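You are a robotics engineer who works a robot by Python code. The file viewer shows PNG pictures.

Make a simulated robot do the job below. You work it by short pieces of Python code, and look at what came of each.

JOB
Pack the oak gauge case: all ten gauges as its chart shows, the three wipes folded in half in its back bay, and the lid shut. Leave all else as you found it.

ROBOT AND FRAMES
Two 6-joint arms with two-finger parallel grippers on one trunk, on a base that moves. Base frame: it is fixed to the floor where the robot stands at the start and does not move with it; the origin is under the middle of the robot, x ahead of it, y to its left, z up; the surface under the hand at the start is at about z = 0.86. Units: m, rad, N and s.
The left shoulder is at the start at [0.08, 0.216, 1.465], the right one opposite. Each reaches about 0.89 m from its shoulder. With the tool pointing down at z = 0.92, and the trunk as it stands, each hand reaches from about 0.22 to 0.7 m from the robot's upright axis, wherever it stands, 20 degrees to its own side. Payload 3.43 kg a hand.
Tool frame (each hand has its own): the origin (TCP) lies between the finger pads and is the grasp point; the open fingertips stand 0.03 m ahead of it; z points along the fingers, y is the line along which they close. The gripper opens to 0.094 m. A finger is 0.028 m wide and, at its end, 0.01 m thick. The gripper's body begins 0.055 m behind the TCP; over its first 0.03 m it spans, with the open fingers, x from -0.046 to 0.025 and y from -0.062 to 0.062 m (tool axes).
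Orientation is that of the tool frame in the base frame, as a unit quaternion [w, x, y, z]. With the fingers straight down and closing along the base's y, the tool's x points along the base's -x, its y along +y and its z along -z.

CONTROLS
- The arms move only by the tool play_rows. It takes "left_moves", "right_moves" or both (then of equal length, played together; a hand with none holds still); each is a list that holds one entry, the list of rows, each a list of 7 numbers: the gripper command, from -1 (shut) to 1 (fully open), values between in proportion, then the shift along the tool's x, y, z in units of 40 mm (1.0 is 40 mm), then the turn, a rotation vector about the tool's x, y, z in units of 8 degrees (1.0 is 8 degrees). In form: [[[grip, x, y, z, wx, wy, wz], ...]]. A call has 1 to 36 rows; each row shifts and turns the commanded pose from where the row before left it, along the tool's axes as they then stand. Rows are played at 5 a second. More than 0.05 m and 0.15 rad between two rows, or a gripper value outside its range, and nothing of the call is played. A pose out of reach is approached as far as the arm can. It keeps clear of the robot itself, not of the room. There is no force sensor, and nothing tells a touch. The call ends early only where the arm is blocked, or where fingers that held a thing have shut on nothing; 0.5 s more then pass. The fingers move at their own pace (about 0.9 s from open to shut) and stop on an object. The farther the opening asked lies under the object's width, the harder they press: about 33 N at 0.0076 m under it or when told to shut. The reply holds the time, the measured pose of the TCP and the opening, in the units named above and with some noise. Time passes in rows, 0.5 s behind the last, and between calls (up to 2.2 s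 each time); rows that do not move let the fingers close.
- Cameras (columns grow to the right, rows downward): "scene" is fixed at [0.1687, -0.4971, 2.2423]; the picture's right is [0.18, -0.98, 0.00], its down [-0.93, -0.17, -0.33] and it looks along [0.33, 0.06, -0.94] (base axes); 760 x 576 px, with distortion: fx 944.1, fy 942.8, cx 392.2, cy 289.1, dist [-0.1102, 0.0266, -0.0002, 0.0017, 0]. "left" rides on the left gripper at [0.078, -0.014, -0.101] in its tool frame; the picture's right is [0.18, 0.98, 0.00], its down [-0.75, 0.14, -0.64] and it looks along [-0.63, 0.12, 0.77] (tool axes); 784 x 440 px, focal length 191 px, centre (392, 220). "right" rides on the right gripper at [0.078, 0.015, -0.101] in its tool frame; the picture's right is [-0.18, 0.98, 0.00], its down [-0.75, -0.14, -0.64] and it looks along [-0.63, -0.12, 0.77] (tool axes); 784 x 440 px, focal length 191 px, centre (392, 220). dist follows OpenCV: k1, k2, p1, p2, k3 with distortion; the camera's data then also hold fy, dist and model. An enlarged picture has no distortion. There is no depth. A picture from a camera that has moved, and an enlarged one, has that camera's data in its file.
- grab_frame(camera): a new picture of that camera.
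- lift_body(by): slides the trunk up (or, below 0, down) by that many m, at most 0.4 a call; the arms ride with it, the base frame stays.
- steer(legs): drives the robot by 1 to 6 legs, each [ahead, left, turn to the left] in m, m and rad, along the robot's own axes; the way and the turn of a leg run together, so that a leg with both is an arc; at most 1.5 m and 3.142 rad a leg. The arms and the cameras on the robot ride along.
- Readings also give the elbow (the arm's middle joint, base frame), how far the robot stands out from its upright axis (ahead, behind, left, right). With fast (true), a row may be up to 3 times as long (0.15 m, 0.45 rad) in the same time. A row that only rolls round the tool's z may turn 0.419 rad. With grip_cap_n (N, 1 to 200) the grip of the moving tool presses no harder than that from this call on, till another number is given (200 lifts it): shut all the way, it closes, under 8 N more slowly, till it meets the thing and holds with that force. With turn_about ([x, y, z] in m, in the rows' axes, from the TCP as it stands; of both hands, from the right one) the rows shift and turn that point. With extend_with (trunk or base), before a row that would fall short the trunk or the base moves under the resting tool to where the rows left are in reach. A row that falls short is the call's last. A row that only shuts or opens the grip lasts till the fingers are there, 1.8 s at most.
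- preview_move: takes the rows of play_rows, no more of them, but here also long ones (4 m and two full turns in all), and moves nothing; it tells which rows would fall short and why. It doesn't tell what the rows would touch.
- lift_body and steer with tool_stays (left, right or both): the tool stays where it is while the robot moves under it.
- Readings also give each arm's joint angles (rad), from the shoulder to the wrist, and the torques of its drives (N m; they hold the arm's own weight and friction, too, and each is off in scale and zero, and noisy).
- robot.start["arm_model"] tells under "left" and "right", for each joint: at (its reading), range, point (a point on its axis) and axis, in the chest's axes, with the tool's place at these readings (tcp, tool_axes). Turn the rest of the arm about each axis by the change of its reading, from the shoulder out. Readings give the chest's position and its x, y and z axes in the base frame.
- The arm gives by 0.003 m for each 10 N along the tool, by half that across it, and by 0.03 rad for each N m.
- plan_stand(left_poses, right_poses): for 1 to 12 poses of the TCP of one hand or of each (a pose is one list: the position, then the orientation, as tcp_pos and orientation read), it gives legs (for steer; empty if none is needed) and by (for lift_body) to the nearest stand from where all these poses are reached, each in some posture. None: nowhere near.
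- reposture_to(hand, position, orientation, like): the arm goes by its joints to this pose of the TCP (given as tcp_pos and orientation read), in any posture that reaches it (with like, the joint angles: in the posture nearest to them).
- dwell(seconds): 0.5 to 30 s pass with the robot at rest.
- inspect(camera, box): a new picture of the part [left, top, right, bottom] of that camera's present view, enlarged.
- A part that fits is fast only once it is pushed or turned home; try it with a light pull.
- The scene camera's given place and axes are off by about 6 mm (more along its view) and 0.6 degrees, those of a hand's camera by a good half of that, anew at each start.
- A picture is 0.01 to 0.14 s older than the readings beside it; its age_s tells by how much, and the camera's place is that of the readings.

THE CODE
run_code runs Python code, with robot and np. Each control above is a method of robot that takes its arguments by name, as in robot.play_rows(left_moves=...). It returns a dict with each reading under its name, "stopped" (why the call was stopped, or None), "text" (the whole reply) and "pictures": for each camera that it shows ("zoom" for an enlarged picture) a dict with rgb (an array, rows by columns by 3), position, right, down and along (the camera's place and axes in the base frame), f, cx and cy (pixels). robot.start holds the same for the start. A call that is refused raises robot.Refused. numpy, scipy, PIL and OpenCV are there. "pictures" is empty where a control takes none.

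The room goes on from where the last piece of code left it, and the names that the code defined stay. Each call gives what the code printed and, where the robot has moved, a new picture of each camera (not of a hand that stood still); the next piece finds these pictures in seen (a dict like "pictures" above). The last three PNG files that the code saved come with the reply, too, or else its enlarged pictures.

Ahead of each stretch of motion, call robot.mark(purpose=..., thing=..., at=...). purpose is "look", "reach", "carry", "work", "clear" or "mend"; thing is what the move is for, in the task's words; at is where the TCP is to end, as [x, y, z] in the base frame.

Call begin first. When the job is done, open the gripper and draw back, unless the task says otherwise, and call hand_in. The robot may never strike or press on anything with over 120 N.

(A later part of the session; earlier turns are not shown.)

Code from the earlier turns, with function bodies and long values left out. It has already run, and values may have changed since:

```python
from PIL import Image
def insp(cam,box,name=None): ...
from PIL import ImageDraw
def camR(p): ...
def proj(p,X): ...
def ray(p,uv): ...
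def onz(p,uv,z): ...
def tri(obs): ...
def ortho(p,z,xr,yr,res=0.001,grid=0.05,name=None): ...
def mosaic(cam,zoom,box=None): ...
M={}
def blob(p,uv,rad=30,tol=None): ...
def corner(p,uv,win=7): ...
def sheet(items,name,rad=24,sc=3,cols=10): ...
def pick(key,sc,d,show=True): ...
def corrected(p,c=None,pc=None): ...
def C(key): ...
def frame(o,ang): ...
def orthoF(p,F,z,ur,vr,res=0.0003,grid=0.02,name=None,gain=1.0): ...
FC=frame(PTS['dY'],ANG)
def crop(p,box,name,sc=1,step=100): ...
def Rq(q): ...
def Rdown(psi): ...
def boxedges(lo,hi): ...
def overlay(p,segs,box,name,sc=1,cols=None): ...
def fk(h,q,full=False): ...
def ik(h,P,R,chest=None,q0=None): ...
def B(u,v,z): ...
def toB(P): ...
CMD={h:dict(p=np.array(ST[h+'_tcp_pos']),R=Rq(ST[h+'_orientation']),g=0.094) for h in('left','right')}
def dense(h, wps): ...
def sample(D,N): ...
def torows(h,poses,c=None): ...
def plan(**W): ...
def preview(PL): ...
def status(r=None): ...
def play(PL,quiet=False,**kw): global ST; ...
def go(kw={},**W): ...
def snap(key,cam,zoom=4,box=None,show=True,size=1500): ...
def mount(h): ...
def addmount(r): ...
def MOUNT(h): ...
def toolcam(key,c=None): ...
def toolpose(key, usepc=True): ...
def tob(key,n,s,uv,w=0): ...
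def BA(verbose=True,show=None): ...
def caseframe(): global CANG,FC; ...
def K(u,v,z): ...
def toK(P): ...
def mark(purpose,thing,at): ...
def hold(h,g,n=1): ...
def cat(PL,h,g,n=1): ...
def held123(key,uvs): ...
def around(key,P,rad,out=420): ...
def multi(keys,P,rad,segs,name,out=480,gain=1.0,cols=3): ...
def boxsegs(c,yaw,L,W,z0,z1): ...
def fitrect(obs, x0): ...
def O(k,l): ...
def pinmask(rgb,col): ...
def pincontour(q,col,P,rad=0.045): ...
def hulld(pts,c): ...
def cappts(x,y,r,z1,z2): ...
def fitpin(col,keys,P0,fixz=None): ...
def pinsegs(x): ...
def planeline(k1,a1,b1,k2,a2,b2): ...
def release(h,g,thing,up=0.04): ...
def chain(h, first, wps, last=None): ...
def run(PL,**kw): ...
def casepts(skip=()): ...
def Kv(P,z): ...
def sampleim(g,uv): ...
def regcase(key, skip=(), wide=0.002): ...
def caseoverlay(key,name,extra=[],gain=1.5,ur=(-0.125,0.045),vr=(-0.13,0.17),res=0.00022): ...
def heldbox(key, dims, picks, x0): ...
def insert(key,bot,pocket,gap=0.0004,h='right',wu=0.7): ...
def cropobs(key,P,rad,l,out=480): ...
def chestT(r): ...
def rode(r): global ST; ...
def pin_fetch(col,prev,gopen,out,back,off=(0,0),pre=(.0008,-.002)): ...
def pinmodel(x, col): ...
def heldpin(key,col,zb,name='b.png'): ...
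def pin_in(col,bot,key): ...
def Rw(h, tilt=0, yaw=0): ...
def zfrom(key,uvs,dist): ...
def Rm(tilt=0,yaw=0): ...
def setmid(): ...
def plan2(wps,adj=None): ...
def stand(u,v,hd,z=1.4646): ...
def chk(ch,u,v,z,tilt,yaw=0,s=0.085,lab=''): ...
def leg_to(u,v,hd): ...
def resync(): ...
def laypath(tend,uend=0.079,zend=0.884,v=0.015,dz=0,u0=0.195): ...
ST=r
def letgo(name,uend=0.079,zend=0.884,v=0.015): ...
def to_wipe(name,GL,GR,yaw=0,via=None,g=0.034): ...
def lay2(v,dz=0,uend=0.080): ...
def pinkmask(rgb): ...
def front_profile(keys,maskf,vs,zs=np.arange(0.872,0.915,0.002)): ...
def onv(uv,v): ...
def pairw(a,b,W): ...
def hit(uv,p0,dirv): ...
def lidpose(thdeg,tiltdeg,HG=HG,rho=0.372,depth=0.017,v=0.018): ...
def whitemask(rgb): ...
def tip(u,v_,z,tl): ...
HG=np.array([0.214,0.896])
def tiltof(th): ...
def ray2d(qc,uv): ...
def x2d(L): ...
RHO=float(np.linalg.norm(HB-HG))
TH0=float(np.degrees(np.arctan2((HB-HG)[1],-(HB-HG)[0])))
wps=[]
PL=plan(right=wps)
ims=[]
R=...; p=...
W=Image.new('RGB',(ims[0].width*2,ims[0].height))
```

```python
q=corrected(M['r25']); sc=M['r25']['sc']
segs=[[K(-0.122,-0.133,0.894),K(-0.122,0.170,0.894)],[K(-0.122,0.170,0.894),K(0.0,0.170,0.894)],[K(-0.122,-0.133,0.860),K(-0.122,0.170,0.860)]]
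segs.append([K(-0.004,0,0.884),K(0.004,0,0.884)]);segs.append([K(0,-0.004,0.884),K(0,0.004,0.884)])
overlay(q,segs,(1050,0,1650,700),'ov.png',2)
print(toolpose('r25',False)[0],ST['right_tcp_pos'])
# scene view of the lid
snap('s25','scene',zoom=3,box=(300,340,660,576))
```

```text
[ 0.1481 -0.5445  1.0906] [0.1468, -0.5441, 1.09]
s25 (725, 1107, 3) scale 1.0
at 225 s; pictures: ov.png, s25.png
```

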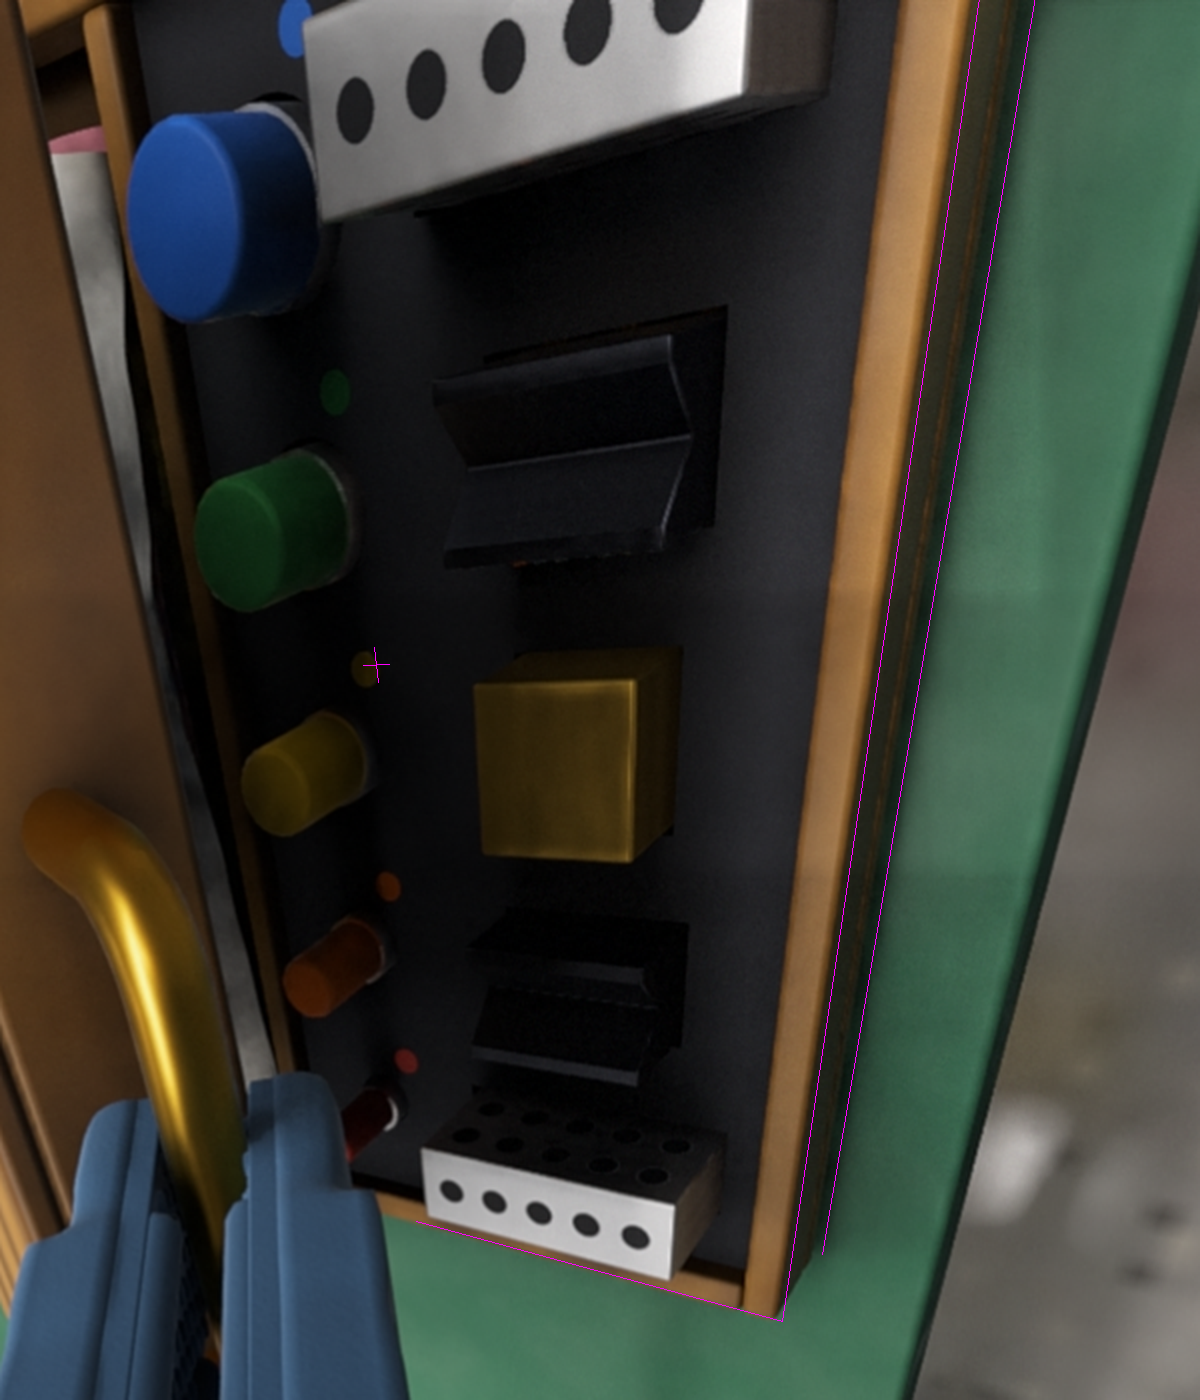

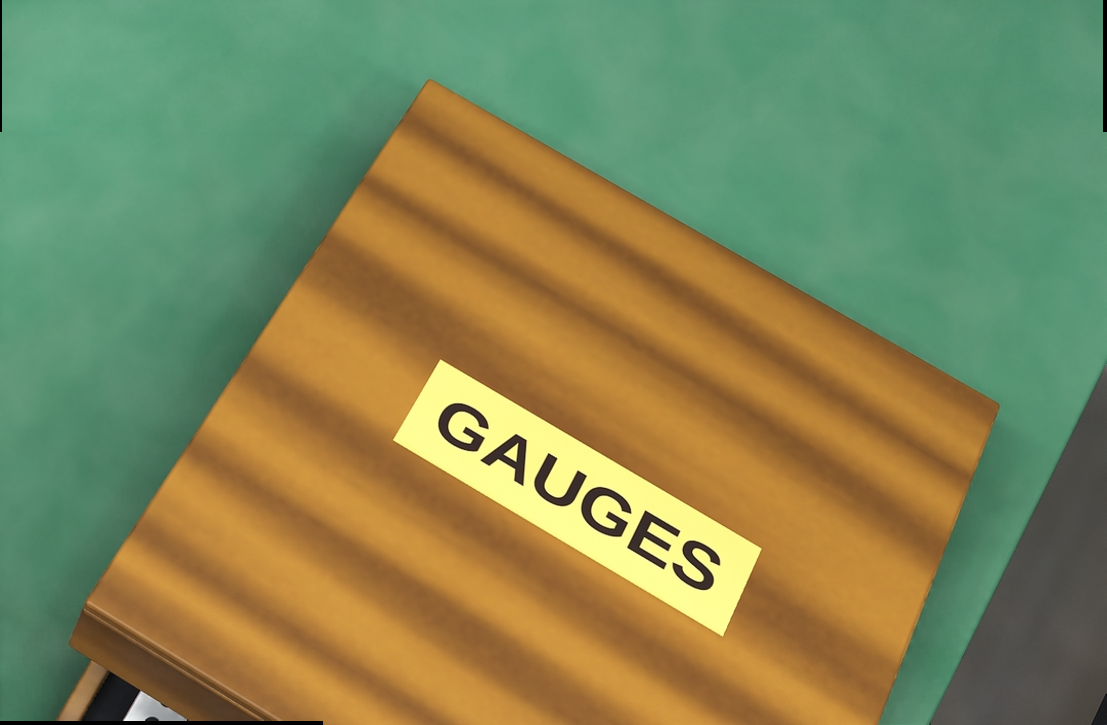

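```python
q=corrected(M['r25']); p,R=toolpose('r25',False); pk=toK(p)[[0,2]]; zt=np.array([R[:,2]@FC[1],R[2,2]]); yt=np.array([R[:,1]@FC[1],R[2,1]])
def px(x,y): return np.array([1050+x/2,y/2])
def circ(o,d,r):
    d=d/np.linalg.norm(d); e=o-HG; b=e@d; t=-b-np.sqrt(b*b-(e@e-r*r)); X=o+t*d; return X,np.degrees(np.arctan2(X[1]-HG[1],-(X[0]-HG[0])))
for r_ in (0.333,0.336):
  for uv in [(22,50),(120,500),(190,880)]:
    o,d=ray2d(q,px(*uv)); X,a=circ(o,d,r_)
    t=np.radians(a); er=np.array([-np.cos(t),np.sin(t)]); en=np.array([np.sin(t),np.cos(t)])
    bar=HG+er*(r_+0.031)+en*0.0193
    print(r_,X,round(a,2),'bar depth',(bar-pk)@zt,'y',(bar-pk)@yt)
# widths of the bar
from scipy.ndimage import map_coordinates
for key in ('r23','r24','r25'):
    q=corrected(M[key]); p,R=toolpose(key,False); dz=0.056 if key=='r23' else 0.016
    rows=[]
    ys=np.linspace(-0.012,0.012,481); xs=np.linspace(0.055,0.012,861)
    P=np.array([[p+R[:,2]*dz+R[:,0]*x+R[:,1]*y for y in ys] for x in xs]).reshape(-1,3)
    uv=proj(q,P)
    im=np.stack([map_coordinates(q['rgb'][...,c].astype(float),[uv[:,1],uv[:,0]],order=1) for c in range(3)],-1).reshape(len(xs),len(ys),3)
    globals()['im_'+key]=(255*(im/255)**0.7).astype(np.uint8)
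W=Image.fromarray(np.hstack([im_r23,im_r24,im_r25])); d=ImageDraw.Draw(W)
for k in range(3):
    for y in (-5,0,5): d.line([(k*481+240+y*20,500),(k*481+240+y*20,520)],fill=(255,0,255))
W.save('ov.png')
```

```text
0.333 [-0.0812  1.05  ] 27.55 bar depth 0.013200181001980468 y -0.002218145636257755
0.333 [-0.0814  1.0498] 27.5 bar depth 0.013314200420014802 y -0.0019314864617039477
0.333 [-0.0807  1.051 ] 27.74 bar depth 0.012762443260493115 y -0.003325297107950535
0.336 [-0.0834  1.0523] 27.73 bar depth 0.010066537674317694 y -0.0019951708889532657
0.336 [-0.0836  1.0521] 27.68 bar depth 0.01017725795222116 y -0.0017146872573990234
0.336 [-0.0829  1.0533] 27.91 bar depth 0.009641390944276226 y -0.003078498191992788
at 225 s; pictures: ov.png
```

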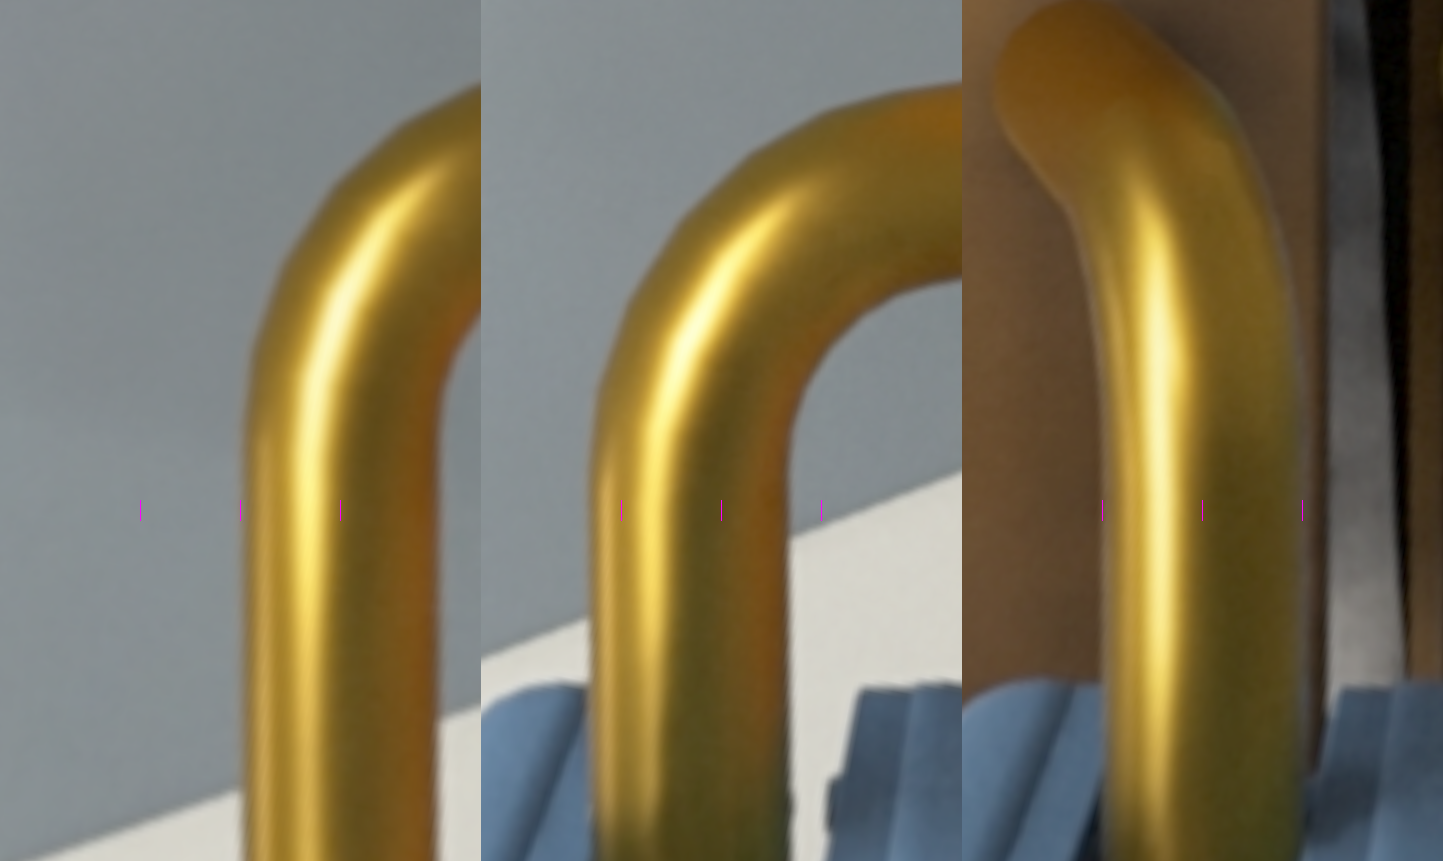

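```python
wps=[]
for th in (25,20,15,11,8,5.5,2.6):
    p,R=lidpose(th,tiltof(th),HG,RHO+np.interp(th,[3,30],[0.001,0]),depth=0.016)
    wps.append(dict(p=p,R=R,g=0.0,v=0.12 if th>10 else (0.07 if th>6 else 0.035),b=0.012))
mark('work','lid',wps[-1]['p'])
PL=plan(right=wps); print(len(PL['right']))
r=run(PL)
print(ST['right_joint torques'])
snap('r26','right',zoom=3)
```

```text
12
left B [ 0.3336 -0.1034  0.9912] err mm [-0.2  0.   0.7] rot mrad [-0. -0. -7.] open 0.0612 q [-0.145, 0.072, 0.0, 1.902, 0.0, -1.974, -1.436]
right B [ 0.2844 -0.457   0.9258] err mm [ 2.  -0.8 -1.4] rot mrad [-5. -2.  6.] open 0.0096 q [-0.106, -0.342, 0.0, 2.035, -0.051, -1.272, -1.463]
t 228.1 chest [-0.1982, -0.2088, 1.4646] base [-0.1958, -0.2048, -0.359] stopped None
[-0.7, 4.69, 0.34, 9.96, -0.13, 0.99, 0.42]
r26 (1320, 2352, 3) scale 1.568
at 228 s; pictures: scene, right, r26.png
```

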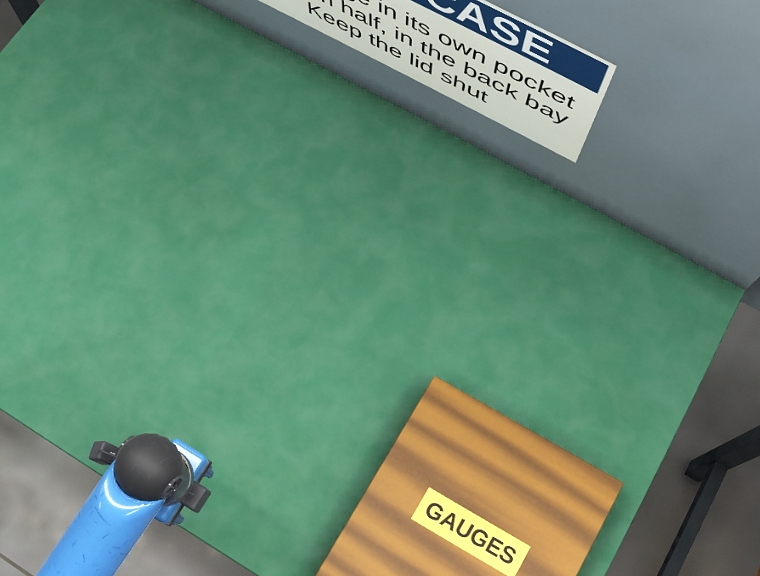

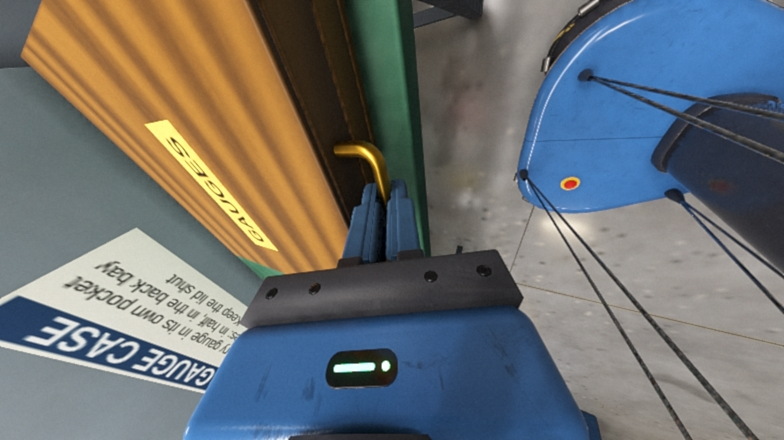

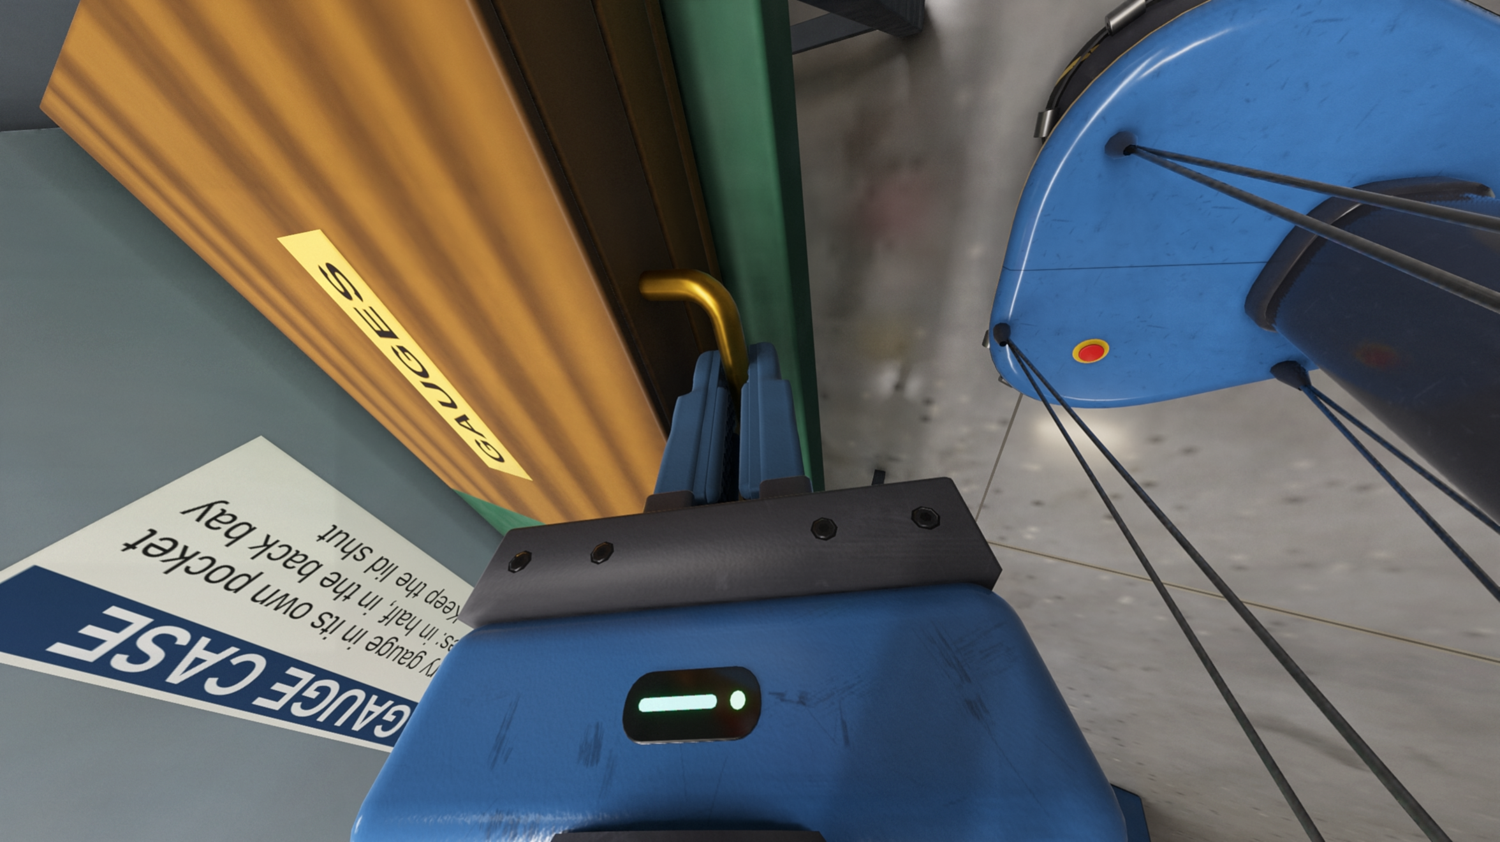

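```python
snap('l26','left',zoom=3)
snap('r26z','right',zoom=6,box=(250,0,420,230),show=False)
a=M['r26z']['rgb']; Image.fromarray((255*(a/255)**0.5).astype(np.uint8)).save('rz.png')
print(proj(corrected(M['l26']),np.array([K(-0.122,0.170,0.894),K(0.211,0.170,0.894)]))/3)
```

```text
l26 (1320, 2352, 3) scale 1.568
r26z (1380, 1021, 3) scale 1.2542997542997543
[[363.7625 270.1282]
 [540.296  288.7558]]
at 228 s; pictures: l26.png, rz.png
```

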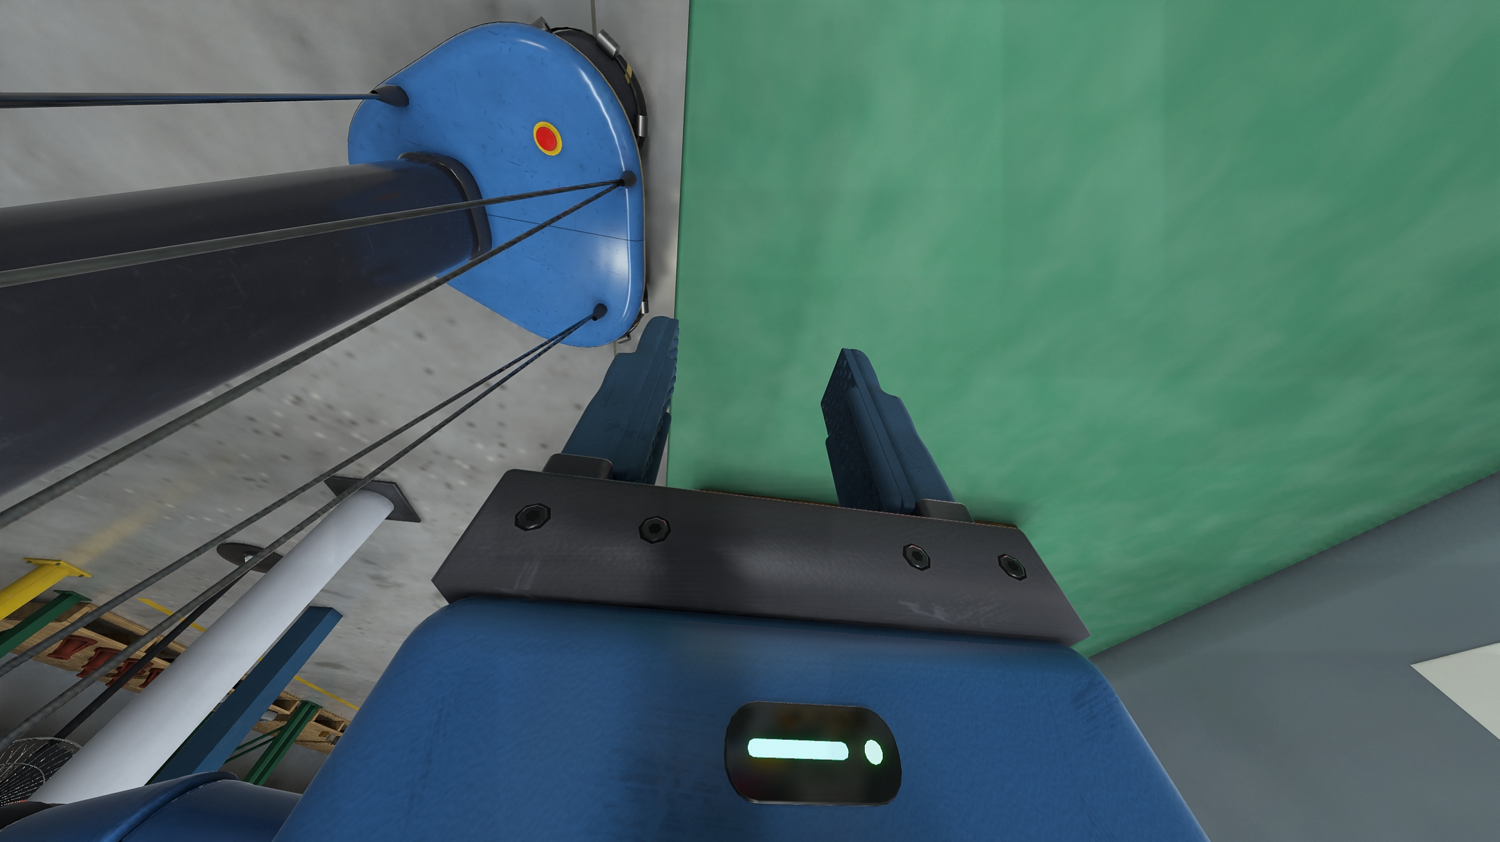

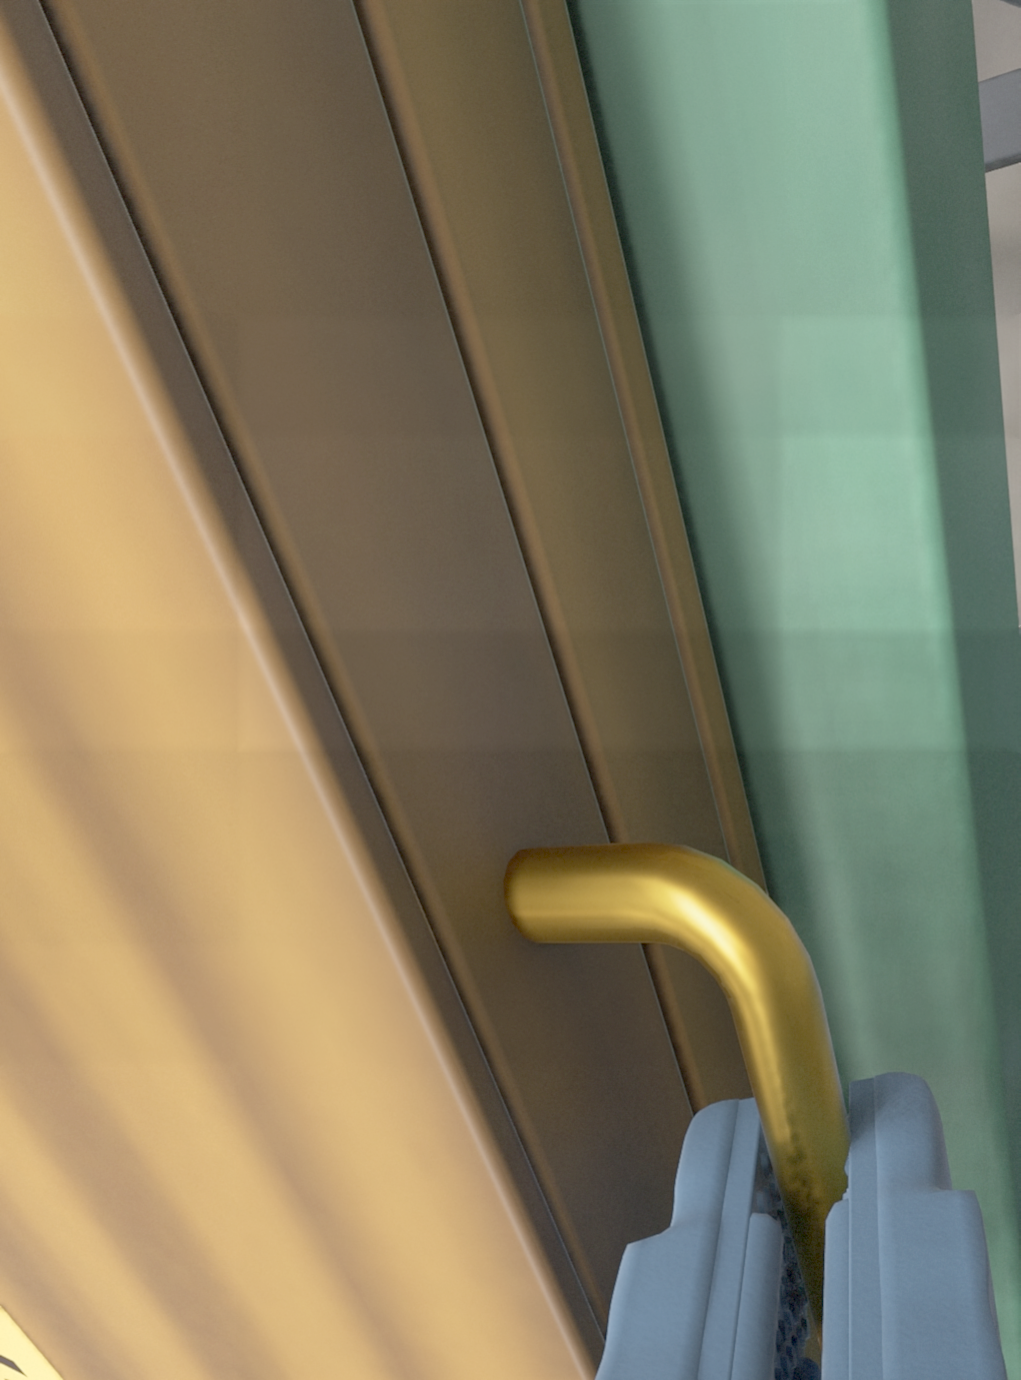

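```python
q=corrected(M['r26z'])
for uv,n in [((130,370),'lid top edge'),((188,350),'lid joint'),((456,350),'lid bottom'),((466,350),'dark end'),((476,350),'chamfer end'),((604,350),'floor joint'),((646,350),'table')]:
    o,d=ray2d(q,uv); t=(-0.122-o[0])/d[0]; print(n,(o+t*d).round(4),np.degrees(np.arctan2(d[0],-d[1])).round(1))
a=M['r26z']['rgb'][250:450,120:700]; Image.fromarray((255*(a/255)**0.5).astype(np.uint8)).resize((1740,600),Image.LANCZOS).save('rz.png')
print(toK(np.array(ST['right_tcp_pos'])+CMD['right']['R'][:,2]*0.016))
```

```text
lid top edge [-0.122   0.9348] 49.8
lid joint [-0.122   0.9289] 47.7
lid bottom [-0.122  0.898] 38.7
dark end [-0.122   0.8966] 38.4
chamfer end [-0.122   0.8951] 38.0
floor joint [-0.122   0.8733] 33.4
table [-0.122   0.8648] 31.9
[-0.1495  0.018   0.9112]
at 228 s; pictures: rz.png
```

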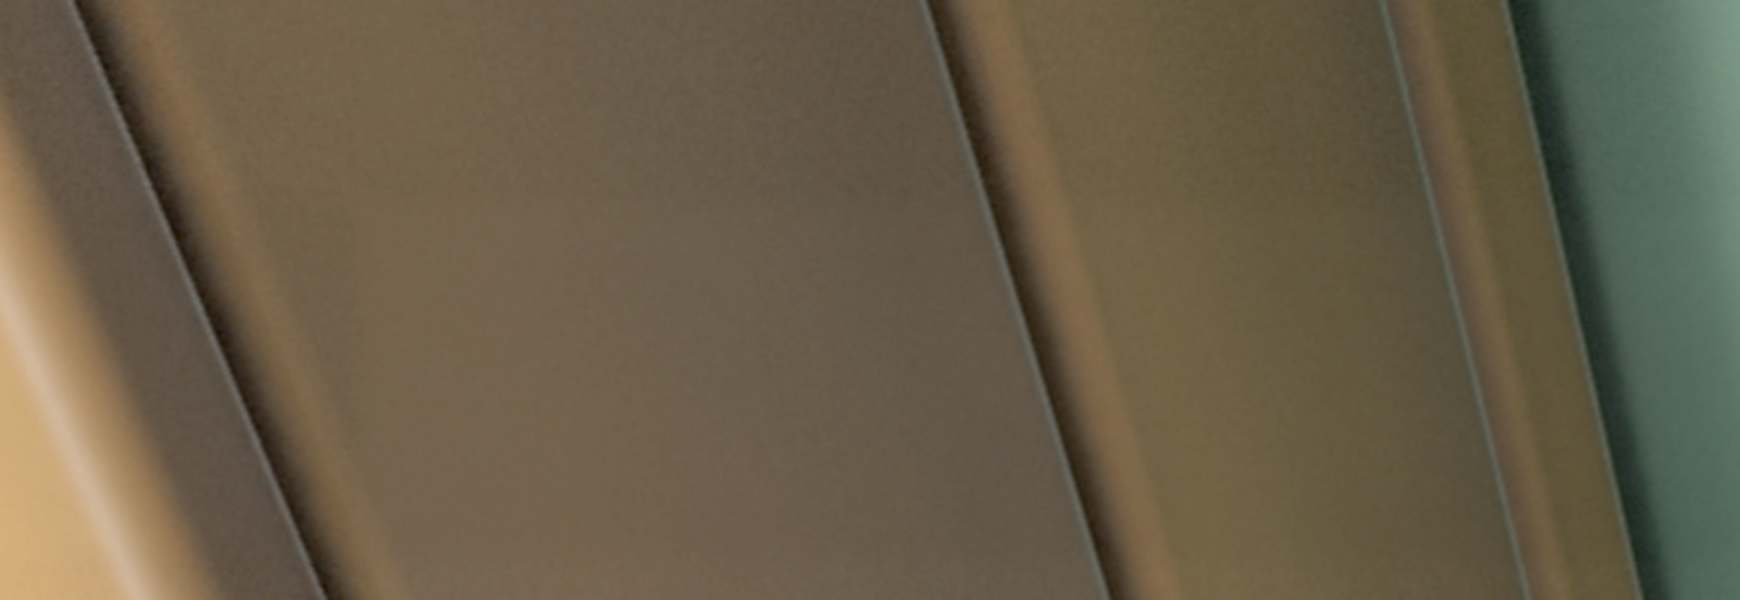

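```python
p=CMD['right']['p']+np.array([0,0,-0.0035])+FC[1]*0.001
mark('work','lid',p)
PL=plan(right=[dict(p=p,g=0.0,v=0.03)])
r=run(PL)
print(ST['right_joint torques'])
snap('r27z','right',zoom=6,box=(250,0,420,230),show=False)
a=M['r27z']['rgb'][250:450,120:700]; Image.fromarray((255*(a/255)**0.5).astype(np.uint8)).resize((1740,600),Image.LANCZOS).save('rz.png')
```

```text
left B [ 0.3324 -0.1032  0.9918] err mm [-1.3  0.7  1.3] rot mrad [-1. -3. -7.] open 0.0612 q [-0.145, 0.07, 0.0, 1.902, 0.0, -1.972, -1.436]
right B [ 0.2844 -0.457   0.9258] err mm [ 1.1 -0.5  2.1] rot mrad [-7. -3.  7.] open 0.0096 q [-0.105, -0.339, 0.0, 2.03, -0.047, -1.269, -1.466]
t 228.6 chest [-0.2, -0.2076, 1.4648] base [-0.1958, -0.2048, -0.359] stopped None
[-0.54, 3.69, 0.25, 6.53, 0.19, 0.76, 0.37]
r27z (1380, 1021, 3) scale 1.2542997542997543
at 229 s; pictures: scene, rz.png
```

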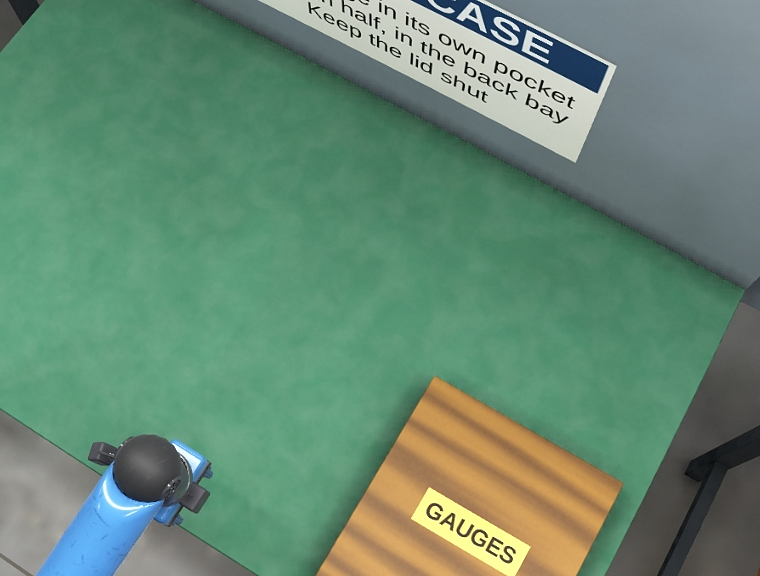

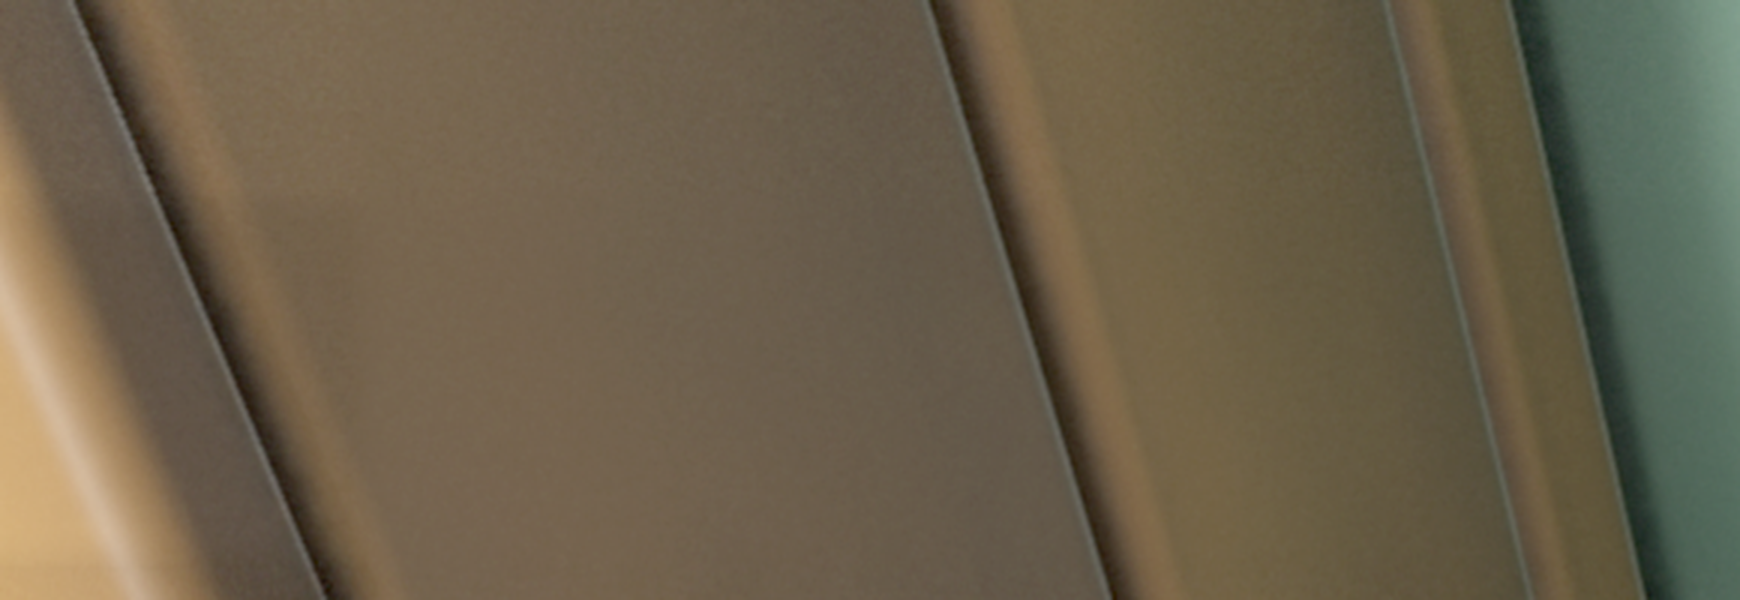

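```python
c=CMD['right']; zt=c['R'][:,2]
p0=c['p']+np.array([0,0,0.002])
p1=p0-zt*0.04; p2=p1-zt*0.05+np.array([0,0,0.03])
mark('clear','lid handle',p2)
PL=chain('right',hold('right',0.022),[dict(p=p1,g=0.022,v=0.12,b=0.01),dict(p=p2,g=0.08,v=0.2)])
r=run(PL,grip_cap_n=200)
snap('r28','right',zoom=3)
```

```text
left B [ 0.3337 -0.1034  0.9911] err mm [-0.1  0.   0.6] rot mrad [-0. -0. -7.] open 0.0612 q [-0.145, 0.072, 0.0, 1.902, 0.0, -1.974, -1.436]
right B [ 0.2483 -0.4577  1.0359] err mm [ 1.3 -1.5 -2. ] rot mrad [ 1. -7. -3.] open 0.0796 q [-0.119, -0.393, 0.0, 2.421, -0.049, -1.606, -1.457]
t 230.8 chest [-0.198, -0.2088, 1.4646] base [-0.1958, -0.2048, -0.359] stopped None
r28 (1320, 2352, 3) scale 1.568
at 231 s; pictures: scene, right, r28.png
```

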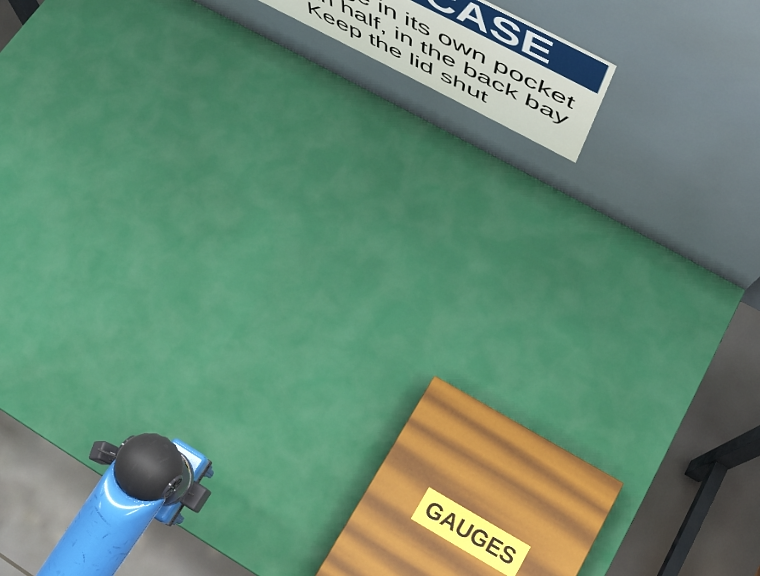

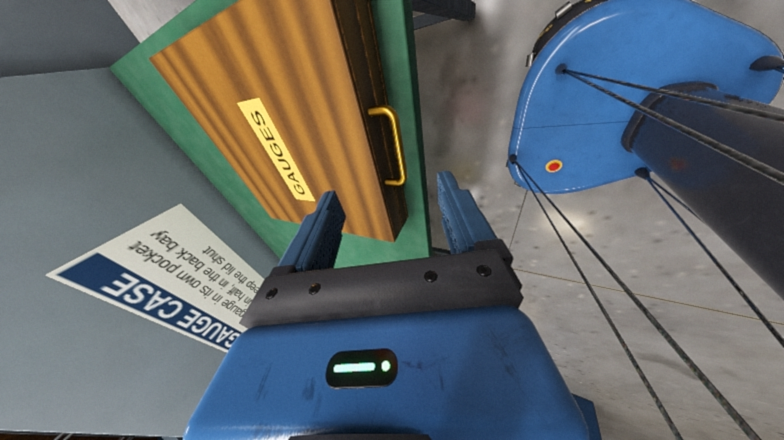

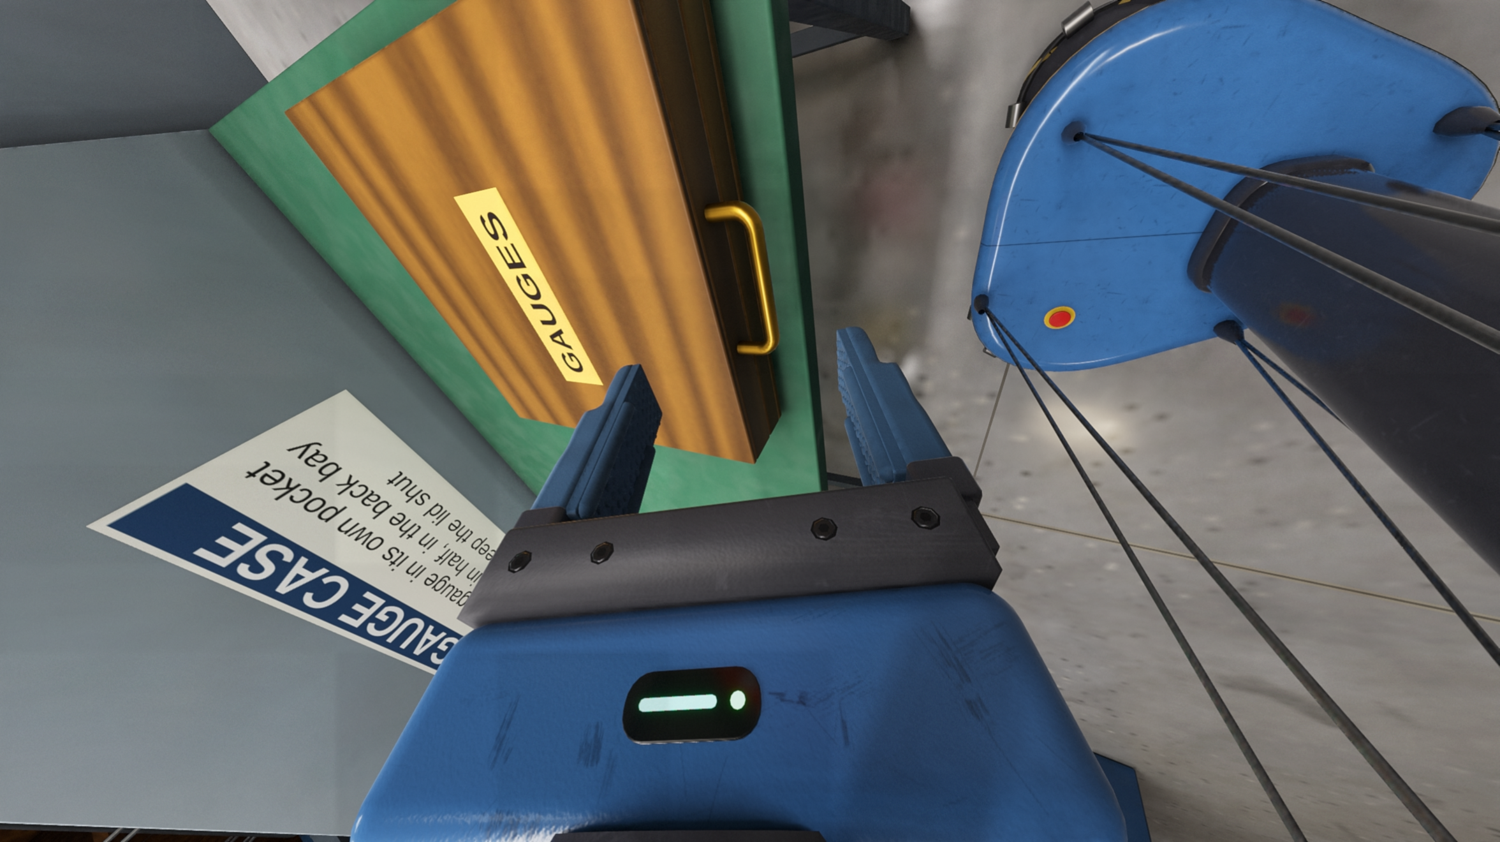

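Request:
hand_in()

```text
Handed in.
```

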